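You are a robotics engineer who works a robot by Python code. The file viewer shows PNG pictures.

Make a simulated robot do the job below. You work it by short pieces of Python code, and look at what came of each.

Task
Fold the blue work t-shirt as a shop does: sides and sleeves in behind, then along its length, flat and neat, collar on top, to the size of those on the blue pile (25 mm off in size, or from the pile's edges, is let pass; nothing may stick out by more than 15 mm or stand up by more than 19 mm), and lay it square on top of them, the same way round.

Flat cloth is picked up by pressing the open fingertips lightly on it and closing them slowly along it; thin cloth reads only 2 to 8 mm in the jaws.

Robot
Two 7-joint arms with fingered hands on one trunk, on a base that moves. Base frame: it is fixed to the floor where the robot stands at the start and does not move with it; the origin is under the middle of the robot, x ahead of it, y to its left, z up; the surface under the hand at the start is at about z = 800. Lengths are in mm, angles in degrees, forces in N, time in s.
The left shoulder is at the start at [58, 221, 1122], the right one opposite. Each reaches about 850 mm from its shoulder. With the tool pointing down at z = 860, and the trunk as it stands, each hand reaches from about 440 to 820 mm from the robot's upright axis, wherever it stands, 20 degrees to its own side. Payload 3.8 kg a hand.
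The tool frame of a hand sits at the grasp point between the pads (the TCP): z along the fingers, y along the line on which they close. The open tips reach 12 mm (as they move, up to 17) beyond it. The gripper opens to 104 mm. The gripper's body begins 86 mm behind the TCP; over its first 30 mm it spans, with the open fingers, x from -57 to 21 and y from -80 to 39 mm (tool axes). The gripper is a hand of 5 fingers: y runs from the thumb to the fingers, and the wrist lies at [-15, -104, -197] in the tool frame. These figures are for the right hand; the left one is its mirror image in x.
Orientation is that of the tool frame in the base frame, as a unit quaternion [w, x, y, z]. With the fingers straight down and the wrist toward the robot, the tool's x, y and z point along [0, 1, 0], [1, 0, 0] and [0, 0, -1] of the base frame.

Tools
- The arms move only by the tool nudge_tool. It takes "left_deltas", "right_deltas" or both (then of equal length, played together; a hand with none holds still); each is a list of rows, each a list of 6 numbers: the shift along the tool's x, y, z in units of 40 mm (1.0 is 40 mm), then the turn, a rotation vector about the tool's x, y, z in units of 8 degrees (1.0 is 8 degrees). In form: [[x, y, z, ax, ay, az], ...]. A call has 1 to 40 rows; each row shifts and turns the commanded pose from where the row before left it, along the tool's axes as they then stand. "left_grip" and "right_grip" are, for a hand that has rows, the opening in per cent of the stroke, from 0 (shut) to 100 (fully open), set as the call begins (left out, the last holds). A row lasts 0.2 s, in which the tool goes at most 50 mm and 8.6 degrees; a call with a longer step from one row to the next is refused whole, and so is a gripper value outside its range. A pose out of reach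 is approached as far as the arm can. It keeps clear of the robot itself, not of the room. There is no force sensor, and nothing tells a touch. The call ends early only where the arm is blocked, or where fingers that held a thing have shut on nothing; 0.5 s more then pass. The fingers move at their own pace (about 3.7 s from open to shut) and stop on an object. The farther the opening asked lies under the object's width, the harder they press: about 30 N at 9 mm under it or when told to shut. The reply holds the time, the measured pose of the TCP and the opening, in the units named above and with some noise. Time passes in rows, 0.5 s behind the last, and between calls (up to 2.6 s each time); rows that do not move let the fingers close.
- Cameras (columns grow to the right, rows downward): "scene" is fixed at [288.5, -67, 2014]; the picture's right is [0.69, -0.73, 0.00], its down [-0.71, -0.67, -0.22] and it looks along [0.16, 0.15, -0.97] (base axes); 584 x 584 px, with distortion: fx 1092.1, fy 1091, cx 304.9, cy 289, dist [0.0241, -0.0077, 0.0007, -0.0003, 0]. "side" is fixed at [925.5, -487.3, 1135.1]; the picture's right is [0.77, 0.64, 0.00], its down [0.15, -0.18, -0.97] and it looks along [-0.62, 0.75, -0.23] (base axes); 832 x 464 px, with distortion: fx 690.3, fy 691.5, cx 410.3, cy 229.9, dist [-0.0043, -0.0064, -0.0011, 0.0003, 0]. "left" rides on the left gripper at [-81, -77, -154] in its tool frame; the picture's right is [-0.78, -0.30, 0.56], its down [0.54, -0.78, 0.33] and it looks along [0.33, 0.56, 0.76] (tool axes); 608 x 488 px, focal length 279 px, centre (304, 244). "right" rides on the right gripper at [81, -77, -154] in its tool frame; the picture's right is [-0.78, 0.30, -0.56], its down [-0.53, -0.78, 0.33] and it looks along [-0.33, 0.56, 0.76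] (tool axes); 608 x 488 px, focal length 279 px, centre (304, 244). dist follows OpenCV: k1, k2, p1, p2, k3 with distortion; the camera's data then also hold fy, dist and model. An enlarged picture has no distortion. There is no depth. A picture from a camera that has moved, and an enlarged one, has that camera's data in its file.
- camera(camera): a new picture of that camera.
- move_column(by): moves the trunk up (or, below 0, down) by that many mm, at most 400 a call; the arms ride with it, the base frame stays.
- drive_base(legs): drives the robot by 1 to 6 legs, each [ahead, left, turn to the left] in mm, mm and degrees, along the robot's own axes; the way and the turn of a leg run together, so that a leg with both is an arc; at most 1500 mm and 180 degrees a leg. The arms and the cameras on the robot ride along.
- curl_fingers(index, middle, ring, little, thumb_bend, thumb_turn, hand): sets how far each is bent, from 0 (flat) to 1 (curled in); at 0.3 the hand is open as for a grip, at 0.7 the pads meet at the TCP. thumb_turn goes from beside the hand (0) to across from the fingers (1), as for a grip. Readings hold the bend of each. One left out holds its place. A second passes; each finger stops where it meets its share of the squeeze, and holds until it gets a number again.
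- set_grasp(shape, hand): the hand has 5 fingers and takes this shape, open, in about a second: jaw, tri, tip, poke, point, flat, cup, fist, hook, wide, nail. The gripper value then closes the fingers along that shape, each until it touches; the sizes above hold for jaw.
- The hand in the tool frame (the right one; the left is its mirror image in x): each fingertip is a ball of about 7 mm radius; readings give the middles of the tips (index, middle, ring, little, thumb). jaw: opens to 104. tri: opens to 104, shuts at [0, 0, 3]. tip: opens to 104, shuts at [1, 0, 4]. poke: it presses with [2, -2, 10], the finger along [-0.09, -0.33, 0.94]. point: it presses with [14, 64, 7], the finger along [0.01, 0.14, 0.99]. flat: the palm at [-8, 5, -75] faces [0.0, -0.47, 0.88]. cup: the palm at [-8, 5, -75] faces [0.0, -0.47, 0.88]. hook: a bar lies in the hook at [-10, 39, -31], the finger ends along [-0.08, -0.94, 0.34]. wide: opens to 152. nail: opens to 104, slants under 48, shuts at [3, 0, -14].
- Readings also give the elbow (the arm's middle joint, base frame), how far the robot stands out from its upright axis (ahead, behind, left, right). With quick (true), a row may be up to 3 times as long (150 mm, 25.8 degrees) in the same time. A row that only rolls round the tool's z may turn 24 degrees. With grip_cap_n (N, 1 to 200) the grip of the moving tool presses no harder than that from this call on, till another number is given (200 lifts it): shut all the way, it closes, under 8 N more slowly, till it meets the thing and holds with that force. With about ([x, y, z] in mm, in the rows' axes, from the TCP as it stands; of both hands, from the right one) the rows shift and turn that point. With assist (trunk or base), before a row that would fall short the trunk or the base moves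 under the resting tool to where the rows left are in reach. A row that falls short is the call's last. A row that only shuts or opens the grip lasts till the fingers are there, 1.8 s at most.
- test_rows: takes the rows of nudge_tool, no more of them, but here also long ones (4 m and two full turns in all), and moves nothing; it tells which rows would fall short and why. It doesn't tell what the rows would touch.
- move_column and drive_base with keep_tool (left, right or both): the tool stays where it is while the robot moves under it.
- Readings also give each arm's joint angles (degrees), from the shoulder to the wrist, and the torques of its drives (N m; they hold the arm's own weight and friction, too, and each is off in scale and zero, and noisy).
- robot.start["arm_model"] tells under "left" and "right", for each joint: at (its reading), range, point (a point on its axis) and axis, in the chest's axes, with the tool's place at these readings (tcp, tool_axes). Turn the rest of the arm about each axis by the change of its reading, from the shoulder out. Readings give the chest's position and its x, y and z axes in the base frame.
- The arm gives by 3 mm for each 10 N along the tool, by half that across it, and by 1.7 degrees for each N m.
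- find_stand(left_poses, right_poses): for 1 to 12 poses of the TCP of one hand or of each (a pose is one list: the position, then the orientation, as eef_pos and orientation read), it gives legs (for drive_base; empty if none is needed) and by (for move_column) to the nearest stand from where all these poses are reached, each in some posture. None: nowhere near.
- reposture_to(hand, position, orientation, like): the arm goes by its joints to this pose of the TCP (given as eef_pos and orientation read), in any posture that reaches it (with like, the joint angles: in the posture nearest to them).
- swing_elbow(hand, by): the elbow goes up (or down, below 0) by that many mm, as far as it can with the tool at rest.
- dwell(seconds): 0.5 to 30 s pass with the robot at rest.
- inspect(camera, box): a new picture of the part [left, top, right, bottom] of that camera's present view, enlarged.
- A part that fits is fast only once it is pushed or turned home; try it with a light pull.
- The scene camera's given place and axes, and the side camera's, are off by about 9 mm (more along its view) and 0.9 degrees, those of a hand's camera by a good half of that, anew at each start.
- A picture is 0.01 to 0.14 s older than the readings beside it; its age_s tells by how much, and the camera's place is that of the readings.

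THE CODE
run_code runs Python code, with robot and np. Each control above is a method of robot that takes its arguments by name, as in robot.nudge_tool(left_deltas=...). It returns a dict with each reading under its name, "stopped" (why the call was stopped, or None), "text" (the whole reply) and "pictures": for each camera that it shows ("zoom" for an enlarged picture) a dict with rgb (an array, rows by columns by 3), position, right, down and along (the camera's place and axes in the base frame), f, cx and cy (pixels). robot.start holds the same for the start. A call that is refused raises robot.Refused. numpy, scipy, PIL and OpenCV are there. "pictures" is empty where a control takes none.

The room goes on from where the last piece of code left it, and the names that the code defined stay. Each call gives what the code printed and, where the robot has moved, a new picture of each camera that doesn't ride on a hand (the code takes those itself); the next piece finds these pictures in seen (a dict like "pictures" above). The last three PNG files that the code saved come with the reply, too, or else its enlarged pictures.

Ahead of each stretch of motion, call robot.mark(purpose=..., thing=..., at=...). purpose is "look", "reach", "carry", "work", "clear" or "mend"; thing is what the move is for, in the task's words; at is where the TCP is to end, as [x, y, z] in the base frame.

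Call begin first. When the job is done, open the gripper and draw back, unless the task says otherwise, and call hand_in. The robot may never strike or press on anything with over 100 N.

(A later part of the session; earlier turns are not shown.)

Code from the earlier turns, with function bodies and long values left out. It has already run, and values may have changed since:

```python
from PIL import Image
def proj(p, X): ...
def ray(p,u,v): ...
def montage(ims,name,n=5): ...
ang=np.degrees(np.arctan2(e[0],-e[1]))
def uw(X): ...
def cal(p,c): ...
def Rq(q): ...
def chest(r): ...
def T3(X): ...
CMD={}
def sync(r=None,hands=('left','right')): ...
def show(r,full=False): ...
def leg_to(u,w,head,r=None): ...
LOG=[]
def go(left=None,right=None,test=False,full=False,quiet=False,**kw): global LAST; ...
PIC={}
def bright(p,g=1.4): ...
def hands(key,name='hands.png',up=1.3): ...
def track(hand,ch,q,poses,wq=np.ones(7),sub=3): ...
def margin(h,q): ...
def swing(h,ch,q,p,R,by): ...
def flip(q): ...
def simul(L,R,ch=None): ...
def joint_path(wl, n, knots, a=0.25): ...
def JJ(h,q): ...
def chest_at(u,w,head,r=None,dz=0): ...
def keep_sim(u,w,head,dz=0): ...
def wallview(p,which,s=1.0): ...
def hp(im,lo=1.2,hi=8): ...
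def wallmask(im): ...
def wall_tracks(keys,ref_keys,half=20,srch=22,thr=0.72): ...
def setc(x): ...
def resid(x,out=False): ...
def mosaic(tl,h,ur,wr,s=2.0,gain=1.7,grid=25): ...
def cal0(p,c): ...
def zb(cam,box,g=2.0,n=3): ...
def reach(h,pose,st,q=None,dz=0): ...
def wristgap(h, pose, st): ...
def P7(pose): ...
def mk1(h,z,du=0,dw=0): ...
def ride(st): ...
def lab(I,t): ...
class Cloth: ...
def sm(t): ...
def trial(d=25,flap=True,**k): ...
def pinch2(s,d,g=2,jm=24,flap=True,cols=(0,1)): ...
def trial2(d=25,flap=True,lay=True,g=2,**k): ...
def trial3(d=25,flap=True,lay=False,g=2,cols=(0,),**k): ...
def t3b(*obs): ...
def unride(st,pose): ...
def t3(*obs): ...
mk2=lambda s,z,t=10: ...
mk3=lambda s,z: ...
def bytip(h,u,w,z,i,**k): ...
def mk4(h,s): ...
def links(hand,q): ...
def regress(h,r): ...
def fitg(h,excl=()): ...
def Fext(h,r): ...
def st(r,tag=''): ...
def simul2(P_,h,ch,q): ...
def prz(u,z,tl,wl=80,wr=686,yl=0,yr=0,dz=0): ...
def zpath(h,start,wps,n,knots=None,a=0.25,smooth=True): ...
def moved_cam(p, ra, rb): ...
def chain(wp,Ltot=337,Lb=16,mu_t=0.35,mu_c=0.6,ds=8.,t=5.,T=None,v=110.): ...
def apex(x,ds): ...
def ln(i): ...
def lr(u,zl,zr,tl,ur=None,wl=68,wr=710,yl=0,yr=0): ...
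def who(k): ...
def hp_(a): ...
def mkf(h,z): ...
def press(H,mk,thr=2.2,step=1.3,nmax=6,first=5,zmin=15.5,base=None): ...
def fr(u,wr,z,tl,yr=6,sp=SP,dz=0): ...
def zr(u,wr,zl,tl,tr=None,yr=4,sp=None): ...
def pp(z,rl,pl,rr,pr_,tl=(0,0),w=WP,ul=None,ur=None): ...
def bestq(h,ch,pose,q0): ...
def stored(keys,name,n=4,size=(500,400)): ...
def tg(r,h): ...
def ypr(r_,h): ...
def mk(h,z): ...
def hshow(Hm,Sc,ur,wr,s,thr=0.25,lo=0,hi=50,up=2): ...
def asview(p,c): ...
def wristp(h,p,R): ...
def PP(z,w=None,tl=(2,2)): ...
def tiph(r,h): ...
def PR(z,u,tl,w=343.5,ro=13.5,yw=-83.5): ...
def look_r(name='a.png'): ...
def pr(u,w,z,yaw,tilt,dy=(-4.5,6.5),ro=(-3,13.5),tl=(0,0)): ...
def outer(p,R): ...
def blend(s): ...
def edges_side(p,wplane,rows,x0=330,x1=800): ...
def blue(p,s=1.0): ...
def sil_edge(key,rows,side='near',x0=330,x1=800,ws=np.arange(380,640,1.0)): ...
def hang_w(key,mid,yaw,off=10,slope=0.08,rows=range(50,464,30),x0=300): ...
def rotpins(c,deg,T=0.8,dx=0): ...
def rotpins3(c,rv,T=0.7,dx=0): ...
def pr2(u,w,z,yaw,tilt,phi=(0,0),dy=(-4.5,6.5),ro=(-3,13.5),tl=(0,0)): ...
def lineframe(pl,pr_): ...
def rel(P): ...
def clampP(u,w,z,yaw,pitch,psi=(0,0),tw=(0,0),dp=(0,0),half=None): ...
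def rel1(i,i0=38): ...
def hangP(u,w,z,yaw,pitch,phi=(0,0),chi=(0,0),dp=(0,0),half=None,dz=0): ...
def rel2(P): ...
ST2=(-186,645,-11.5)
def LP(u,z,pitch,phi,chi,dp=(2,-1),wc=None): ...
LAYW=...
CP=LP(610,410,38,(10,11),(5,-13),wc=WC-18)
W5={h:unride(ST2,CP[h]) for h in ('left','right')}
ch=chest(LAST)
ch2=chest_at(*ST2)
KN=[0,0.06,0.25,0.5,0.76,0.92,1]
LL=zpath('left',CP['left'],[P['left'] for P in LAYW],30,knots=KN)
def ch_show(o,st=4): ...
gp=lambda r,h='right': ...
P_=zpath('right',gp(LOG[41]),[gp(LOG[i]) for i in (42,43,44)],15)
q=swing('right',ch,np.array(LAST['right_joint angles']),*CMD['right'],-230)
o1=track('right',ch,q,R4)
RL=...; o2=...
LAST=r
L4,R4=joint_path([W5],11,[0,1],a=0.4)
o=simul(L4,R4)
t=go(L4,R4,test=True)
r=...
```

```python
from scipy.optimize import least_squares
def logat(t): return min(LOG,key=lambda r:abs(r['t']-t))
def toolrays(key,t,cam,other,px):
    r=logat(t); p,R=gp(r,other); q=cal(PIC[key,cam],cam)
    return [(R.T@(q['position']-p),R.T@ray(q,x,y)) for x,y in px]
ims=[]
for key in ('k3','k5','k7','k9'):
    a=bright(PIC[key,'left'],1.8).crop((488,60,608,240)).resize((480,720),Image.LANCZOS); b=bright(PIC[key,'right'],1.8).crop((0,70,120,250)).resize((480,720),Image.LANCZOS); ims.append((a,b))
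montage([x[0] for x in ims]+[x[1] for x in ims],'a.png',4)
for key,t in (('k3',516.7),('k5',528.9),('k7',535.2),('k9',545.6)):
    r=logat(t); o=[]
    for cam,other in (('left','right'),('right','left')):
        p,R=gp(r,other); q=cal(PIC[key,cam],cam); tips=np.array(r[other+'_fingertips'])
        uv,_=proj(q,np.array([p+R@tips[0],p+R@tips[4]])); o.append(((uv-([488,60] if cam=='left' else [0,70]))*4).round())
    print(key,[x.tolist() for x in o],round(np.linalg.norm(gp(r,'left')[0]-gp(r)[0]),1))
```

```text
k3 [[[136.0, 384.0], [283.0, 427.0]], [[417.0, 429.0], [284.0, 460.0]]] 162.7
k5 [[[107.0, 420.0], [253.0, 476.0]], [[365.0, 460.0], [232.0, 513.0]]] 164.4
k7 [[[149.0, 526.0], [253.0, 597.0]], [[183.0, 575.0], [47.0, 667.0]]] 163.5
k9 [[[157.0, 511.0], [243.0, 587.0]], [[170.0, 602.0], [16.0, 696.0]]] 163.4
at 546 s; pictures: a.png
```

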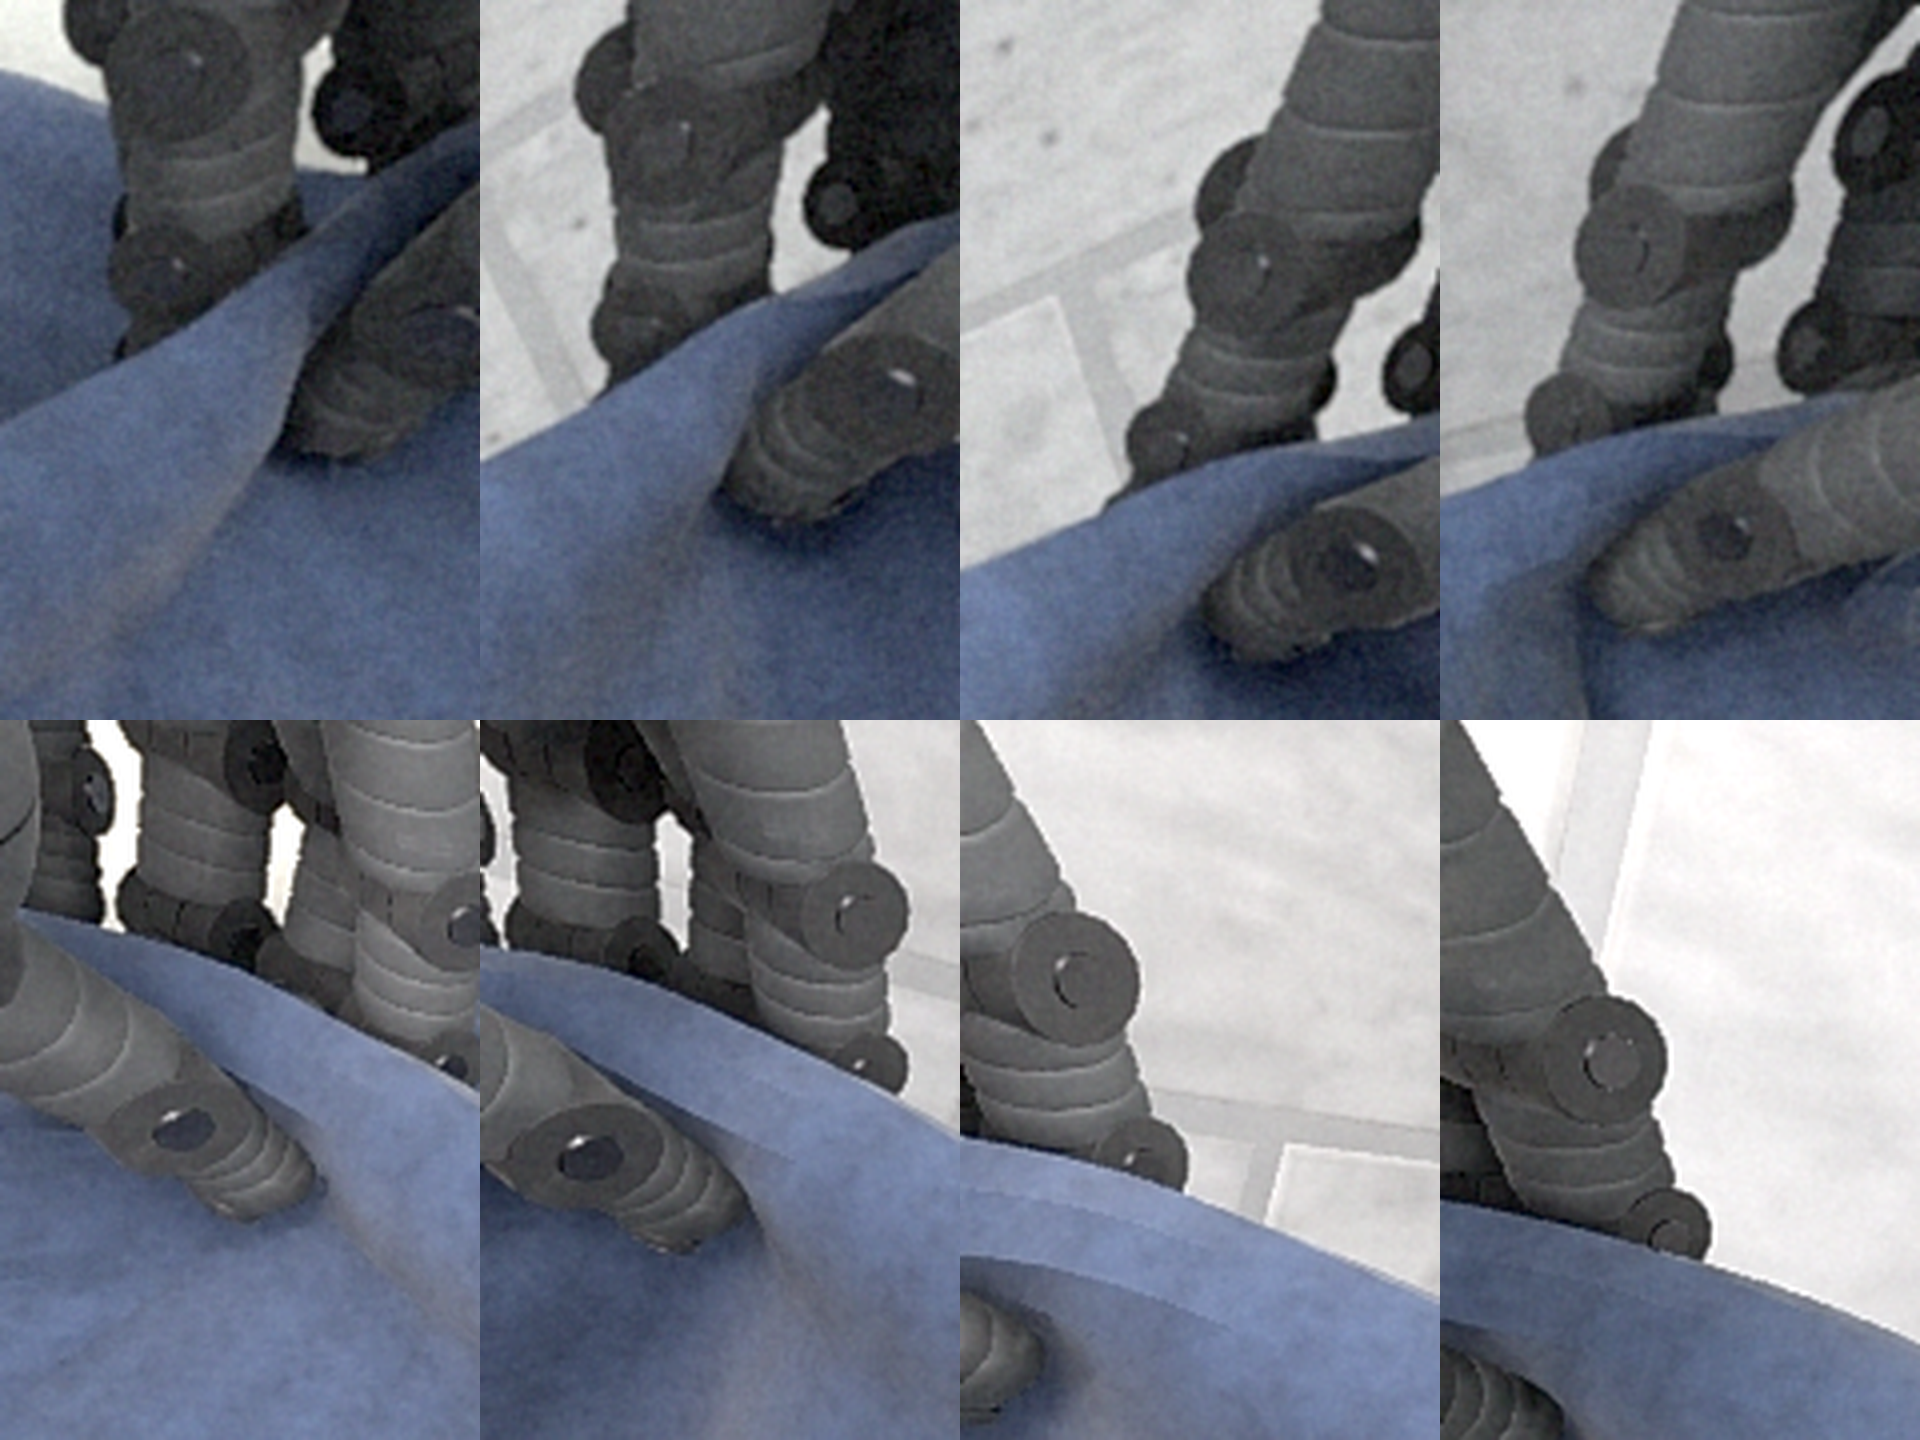

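```python
def capres(pl_,pr__,r,obs,delta,caps):
    # obs: pixels of the other hand's index joints (distal, middle) in the left and right camera
    F=lineframe(gp(r,'left')[0],gp(r)[0]); dv=F@delta; res=[]
    for cam,other,pc,sg in (('left','right',pl_,1),('right','left',pr__,-1)):
        p,R=gp(r,other); q=cal(pc,cam); X=np.array([p+R@c for c in caps[other]])+sg*dv
        res+=list((proj(q,X)[0]-np.array(obs[cam])).ravel())
    return np.array(res)
def px(cam,x,y): return (np.array([x,y])/4+([488,60] if cam=='left' else [0,70])).tolist()
OBS={'k3':{'left':[px('left',163,275),px('left',175,72)],'right':[px('right',455,352),px('right',465,205)]},
     'k5':{'left':[px('left',158,328),px('left',202,145)],'right':[px('right',385,350),px('right',376,195)]},
     'k7':{'left':[px('left',208,443),px('left',287,272)],'right':[px('right',181,443),px('right',116,259)]},
     'k9':{'left':[px('left',130,418),px('left',190,245)],'right':[px('right',228,515),px('right',167,339)]}}
TT={'k3':516.7,'k5':528.9,'k7':535.2,'k9':545.6}
def mkcaps(x): return {'right':[x[0:3],x[3:6]],'left':[x[6:9],x[9:12]]}
x0=np.array([14,14,-8,14,22,-26,-14,18,-8,-14,26,-26.])
f=lambda x:np.r_[np.concatenate([capres(PIC[k,'left'],PIC[k,'right'],logat(TT[k]),OBS[k],np.zeros(3),mkcaps(x)) for k in ('k3','k5','k7')]),0.3*(x-x0)]
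s=least_squares(f,x0); CAPS=mkcaps(s.x); print(s.x.round(1),np.abs(s.fun[:24]).max().round(1))
def truegap(key,r,obs):
    s=least_squares(lambda d:np.r_[capres(PIC[key,'left'],PIC[key,'right'],r,obs,d,CAPS),0.05*d],np.zeros(3))
    print(key,'right hand offset (left, fwd, down)',s.x.round(1),'res',np.abs(s.fun[:8]).max().round(1),'true spacing',round(np.linalg.norm(gp(r,'left')[0]-gp(r)[0])-s.x[0],1)); return s.x
for k in OBS: truegap(k,logat(TT[k]),OBS[k])
```

```text
[  8.9   5.8 -13.8   7.9  13.7 -36.5 -11.6  17.6 -14.7 -10.1  26.9 -36.1] 4.1
k3 right hand offset (left, fwd, down) [-0.5  0.3 -1.2] res 2.7 true spacing 163.1
k5 right hand offset (left, fwd, down) [-0.3  0.2  1.2] res 1.6 true spacing 164.7
k7 right hand offset (left, fwd, down) [0.4 0.5 0.1] res 2.4 true spacing 163.1
k9 right hand offset (left, fwd, down) [ 9.2  2.5 -3.9] res 4.4 true spacing 154.3
at 546 s; pictures: none, as the robot has not moved
```

```python
r=robot.swing_elbow(hand='right',by=-20); LAST=r; LOG.append(r); show(r,True)
c,Rc=chest_at(*ST2); c0,R0=chest(LAST); ew=T3(c+Rc@R0.T@(np.array(r['right_elbow'])-c0)); print('elbow after drive',ew)
if ew[1]<992 and not r['stopped']:
    r=robot.drive_base(legs=[leg_to(*ST2)]); LAST=r; LOG.append(r); sync(); show(r,True); st(r); print(tg(r,'left'),tg(r,'right'),outer(*CMD['right']))
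    print(rel2(CMD)); hands('l1')
```

```text
t 547.2 stopped None base [-190.7  190.3] -32.1 chest z 1131.6
left [489.7 641.8 408.4] w=0.0 elbow [199. 220. 368.] err [-1.   1.8 -1.6] rot [0.3 0.1 0.3]
   q [104.8, -2.7, -65.9, 39.7, 13.6, -47.9, 65.2] tq [19.33, 1.04, 4.64, 2.58, -0.81, 0.76, -0.02] 
   tips [[-5.7, 10.3, 4.8], [11.3, 7.1, 3.9], [28.4, 2.0, -0.3], [43.1, 2.4, -12.6], [-0.3, -9.1, 2.8]] bend [0.66, 0.7, 0.71, 0.72, 0.68, 1.0]
right [433.  795.  409.6] w=0.0 elbow [-37. 600. 309.] err [ 0.   1.5 -0.4] rot [0.  0.4 0.2]
   q [90.0, 10.5, -14.8, 41.7, 42.5, -35.7, -3.7] tq [19.4, 0.8, 2.05, 7.11, 0.01, 1.0, -0.02] 
   tips [[6.9, 4.7, 5.1], [-7.7, 3.6, 4.4], [-27.6, -3.7, -2.1], [-42.5, 1.9, -11.8], [4.2, -11.9, 3.8]] bend [0.67, 0.71, 0.73, 0.72, 0.69, 0.99]
elbow after drive [102.3 974.1 309. ]
t 550.8 stopped stopped in leg 1: the robot was blocked; the commanded pose is now the measured one base [-196.7  576.1] -15.1 chest z 1131.3
left [586.7 808.3 408.9] w=0.0 elbow [186. 490. 368.] err [0. 0. 0.] rot [0. 0. 0.]
   q [104.8, -2.6, -65.8, 39.8, 13.7, -48.0, 65.2] tq [19.95, 0.88, 4.76, 2.35, -1.01, 0.77, -0.08] 
   tips [[-5.7, 10.3, 4.8], [11.3, 7.1, 3.9], [27.4, -3.4, -1.0], [42.5, 1.7, -11.9], [-2.4, -8.4, 2.2]] bend [0.66, 0.69, 0.73, 0.72, 0.69, 1.0]
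right [577.1 971.9 409. ] w=0.0 elbow [ 71. 922. 308.] err [0. 0. 0.] rot [0. 0. 0.]
   q [89.7, 10.5, -14.9, 41.9, 42.4, -35.5, -3.8] tq [19.44, 0.38, 2.45, 7.42, 0.1, 0.96, 0.03] 
   tips [[6.9, 4.7, 5.1], [-7.7, 3.6, 4.4], [-27.6, -3.7, -2.1], [-42.5, 1.9, -11.8], [4.4, -10.5, 3.8]] bend [0.67, 0.71, 0.73, 0.72, 0.69, 0.99]
 t 550.8 stop stopped in leg 1: the robot was blocked; the commanded pose is now the measured one | l [586.7 808.3 408.9] err [0. 0. 0.] F [-0.6  0.1 -1. ] w 0.0 | r [577.1 971.9 409. ] err [0. 0. 0.] F [ 1.   0.3 -0.8] w 0.0
([19.2, 20.8, 30.4], 18.7, 15.5) ([15.5, 18.6, 33.2], 15.2, 14.1) [1043, 1040, 1025, 1042]
{'left': 'pitch 40 phi 9.8 chi 5.5', 'right': 'pitch 37 phi 11.2 chi -13.1'}
at 551 s; pictures: scene, side, hands.png
```

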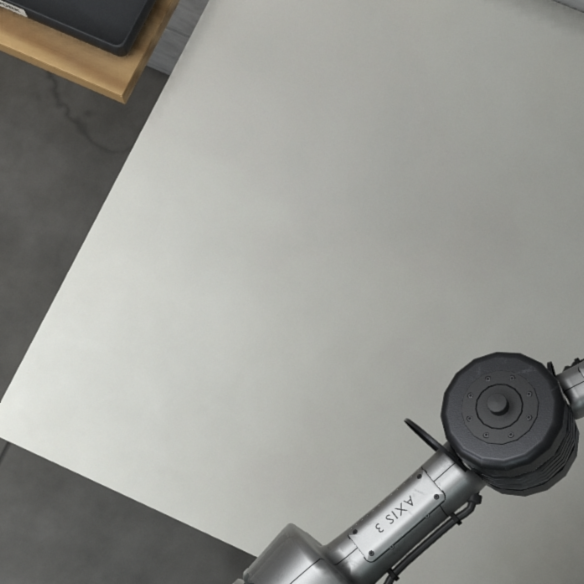

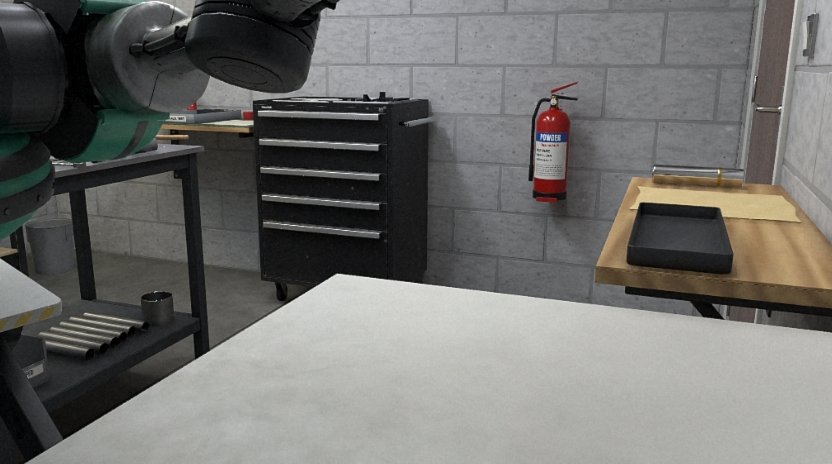

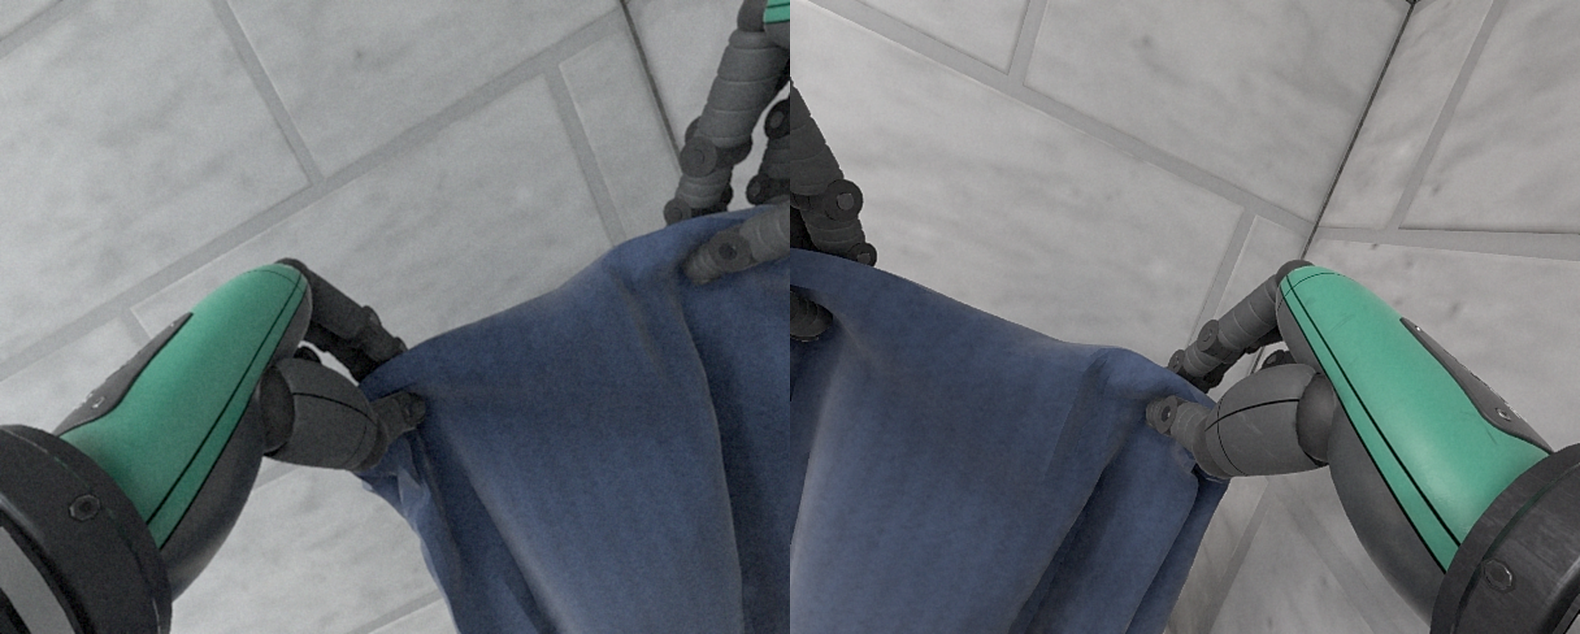

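```python
print('\n'.join(l for l in r['text'].split('\n') if not l.startswith('left_') and not l.startswith('right_')))
prev=None
for i,x in enumerate(LOG):
    b=(tuple(uw(x['robot x, y, heading'][:2]).round()),round(x['robot x, y, heading'][2]-ang))
    if b!=prev: print(i,x['t'],b,x['stands out'],x['stopped'],T3(np.array(x['right_elbow'])).round(),np.round(x['right_joint angles'][:4]))
    prev=b
```

```text
t: 550.8
trunk travel left (down, up): [-205.0, 251.0]
robot x, y, heading: [135.2, -331.5, 3.8]
stands out: [870.0, 370.0, 330.0, 330.0]
chest position: [154.8, -328.4, 1131.3]
chest axes: [[0.9839, 0.067, -0.1659], [-0.0679, 0.9977, 0.0003], [0.1655, 0.011, 0.9861]]
stopped in leg 1: the robot was blocked; the commanded pose is now the measured one
0 5.8 ((np.float64(-191.0), np.float64(350.0)), 0) [760.0, 360.0, 470.0, 480.0] None [ 85. 764. 267.] [ 82.  47. -76.  72.]
31 82.9 ((np.float64(-187.0), np.float64(289.0)), -25) [730.0, 370.0, 410.0, 350.0] None [ 65. 513. 295.] [ 94. -20. -97.  62.]
41 118.5 ((np.float64(-186.0), np.float64(641.0)), -10) [760.0, 360.0, 360.0, 380.0] None [  46. 1001.  177.] [ 61.  20. -13.  83.]
56 157.0 ((np.float64(-343.0), np.float64(626.0)), -10) [480.0, 380.0, 350.0, 430.0] None [-358.  990.   70.] [  2.  28.  11. 132.]
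64 186.5 ((np.float64(-352.0), np.float64(534.0)), -10) [730.0, 390.0, 420.0, 420.0] None [-202.  922.  117.] [ 40.  28. -16. 129.]
65 191.0 ((np.float64(-186.0), np.float64(539.0)), -27) [780.0, 380.0, 370.0, 420.0] None [-150.  950.  117.] [ 40.  28. -16. 129.]
74 210.4 ((np.float64(-266.0), np.float64(318.0)), -2) [810.0, 370.0, 440.0, 450.0] None [-119.  696.  100.] [ 28.  33. -11. 136.]
83 241.3 ((np.float64(-190.0), np.float64(333.0)), 0) [730.0, 360.0, 520.0, 490.0] None [ 15. 753. 169.] [ 45.  45. -22.  83.]
111 294.1 ((np.float64(-189.0), np.float64(333.0)), 0) [650.0, 360.0, 530.0, 540.0] None [-17. 795. 202.] [ 43.  58. -29. 101.]
112 297.7 ((np.float64(-190.0), np.float64(333.0)), 0) [620.0, 360.0, 540.0, 570.0] None [-64. 826. 238.] [ 33.  70. -25. 115.]
134 330.7 ((np.float64(-399.0), np.float64(268.0)), -11) [730.0, 370.0, 490.0, 480.0] None [-244.  705.  179.] [ 53.  41. -32.  81.]
140 350.7 ((np.float64(-188.0), np.float64(342.0)), 0) [550.0, 360.0, 540.0, 510.0] None [-145.  777.  532.] [ 21. 132.  14. 100.]
141 357.1 ((np.float64(-189.0), np.float64(342.0)), 0) [770.0, 360.0, 460.0, 470.0] None [ 67. 740. 451.] [-44. 139.  42.  65.]
172 461.6 ((np.float64(-188.0), np.float64(230.0)), -32) [780.0, 370.0, 470.0, 490.0] None [-190.  712.  235.] [ 68.  45. -37.  72.]
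188 501.4 ((np.float64(-191.0), np.float64(190.0)), -32) [740.0, 380.0, 410.0, 360.0] None [ 23. 451. 258.] [ 84. -17. -86.  60.]
205 550.8 ((np.float64(-197.0), np.float64(576.0)), -15) [870.0, 370.0, 330.0, 330.0] stopped in leg 1: the robot was blocked; the commanded pose is now the measured one [ 71. 922. 308.] [ 90.  10. -15.  42.]
at 551 s; pictures: none, as the robot has not moved
```

```python
HALF=86.3
for st2 in ((-196.7,576,-15.1),(-187,576,-15),(-187,576,-19),(-187,610,-11),(-187,625,-10),(-187,638,-10)):
    o=[]
    for u,pit in ((612,38),(600,38),(600,44)):
        P=LP(u,400,pit,(10,11),(6,-13)); o.append((round(wristgap('left',P['left'],st2)),round(wristgap('right',P['right'],st2))))
    print(st2,o)
stored([(k,c) for k in ('c7','c8','c9','c10','c11','c12') for c in ('left','right')],'a.png',n=4)
stored([(k,c) for k in ('g4','g5','h1','h2','h4','h5') for c in ('left','right')],'b.png',n=4)
print([ (k,v) for k,v in robot.start.items() if k not in ('pictures','arm_model','text') and not k.startswith(('left','right'))])
```

```text
(-196.7, 576, -15.1) [(643, 652), (634, 641), (628, 633)]
(-187, 576, -15) [(636, 643), (627, 632), (621, 623)]
(-187, 576, -19) [(621, 658), (612, 647), (605, 638)]
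(-187, 610, -11) [(631, 616), (622, 605), (615, 596)]
(-187, 625, -10) [(626, 608), (617, 597), (610, 588)]
(-187, 638, -10) [(619, 604), (609, 592), (602, 584)]
[('stopped', None), ('t', 0.0), ('trunk travel left (down, up)', [-203.0, 254.0]), ('robot x, y, heading', [-4.0, -0.8, 0.1]), ('stands out', [540.0, 320.0, 570.0, 540.0]), ('chest position', [19.1, -0.2, 1128.8]), ('chest axes', [[0.9857, 0.0, -0.1687], [0.0, 1.0, 0.0], [0.1687, 0.0, 0.9857]])]
at 551 s; pictures: a.png, b.png
```

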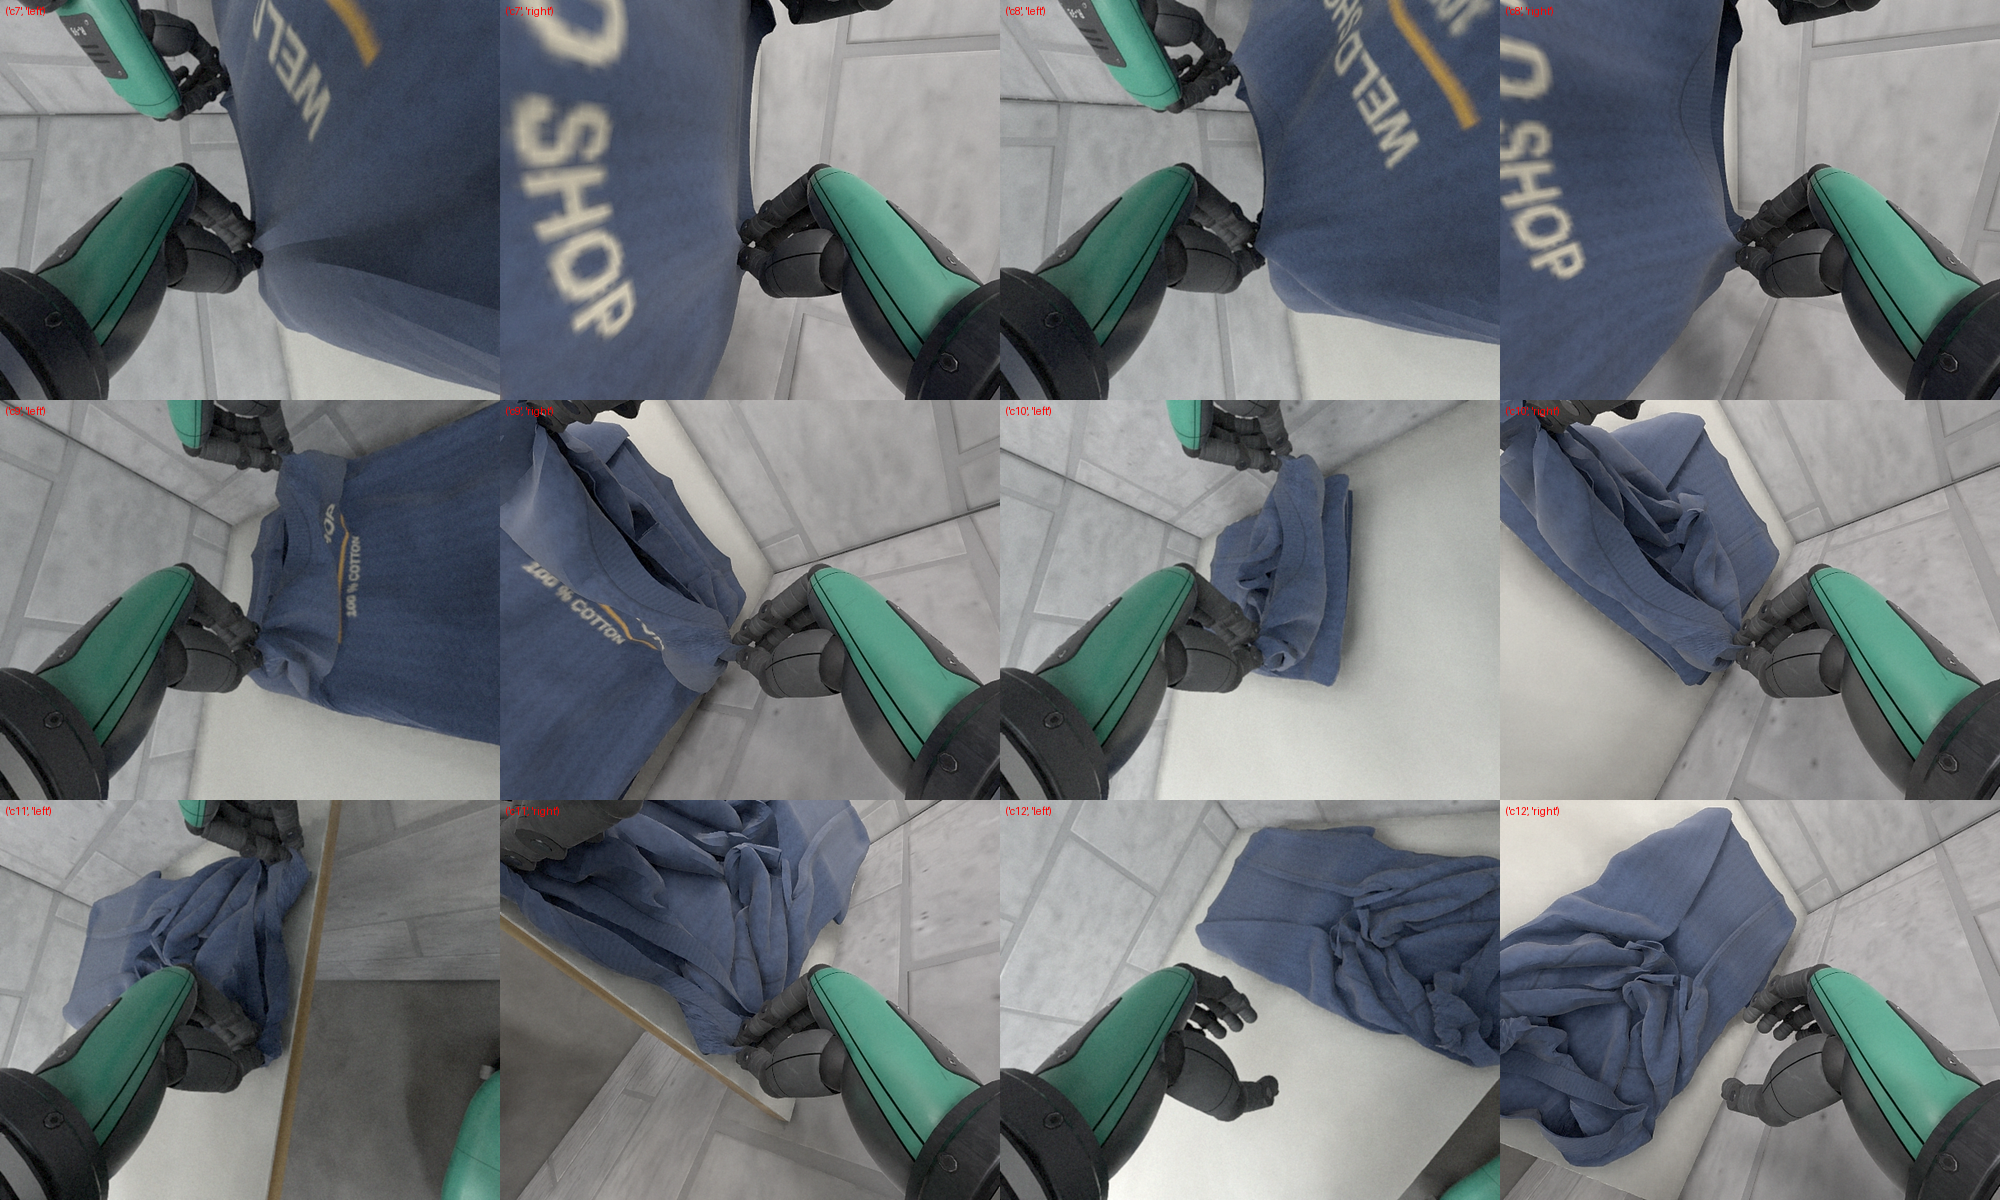

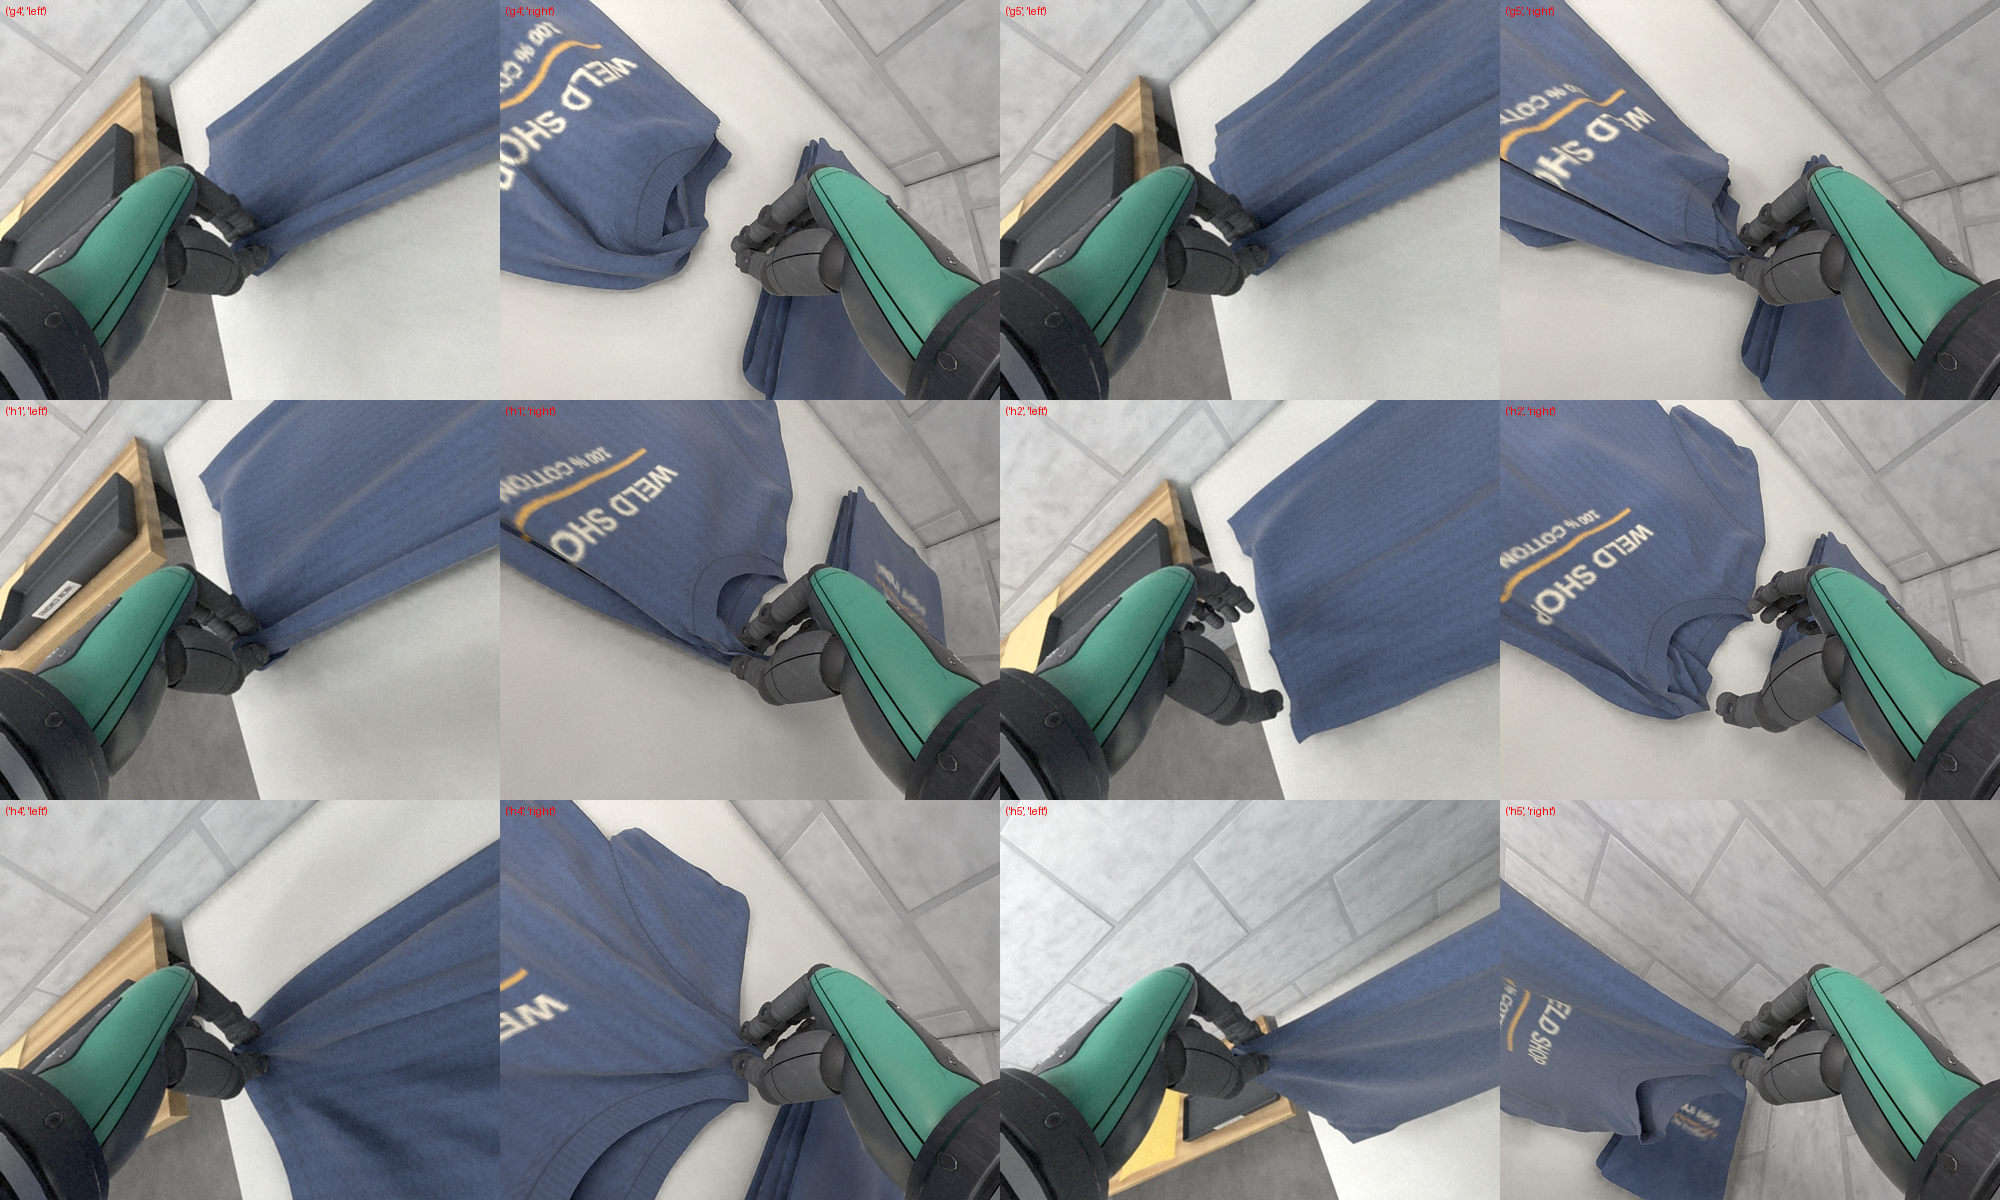

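```python
ims=[]
for key in ('k5','k7','k9','l1'): ims.append(bright(PIC[key,'right'],2.0).crop((150,230,400,488)).resize((500,516),Image.LANCZOS))
for key in ('k5','k7','k9','l1'): ims.append(bright(PIC[key,'left'],2.2).crop((208,230,458,488)).resize((500,516),Image.LANCZOS))
for key in ('k5','k7','k9','l1'): ims.append(bright(PIC[key,'left'],2.2).crop((358,130,608,388)).resize((500,516),Image.LANCZOS))
montage(ims,'a.png',4)
_,I1=zb('right',[220,240,380,400],g=2.6,n=5); _,I2=zb('left',[230,250,390,410],g=2.8,n=5); _,I3=zb('left',[460,130,608,280],g=2.8,n=5); _,I4=zb('right',[200,340,380,488],g=2.8,n=5)
montage([I1,I2,I3,I4],'b.png',2)
```

```text
at 558 s; pictures: a.png, b.png
```

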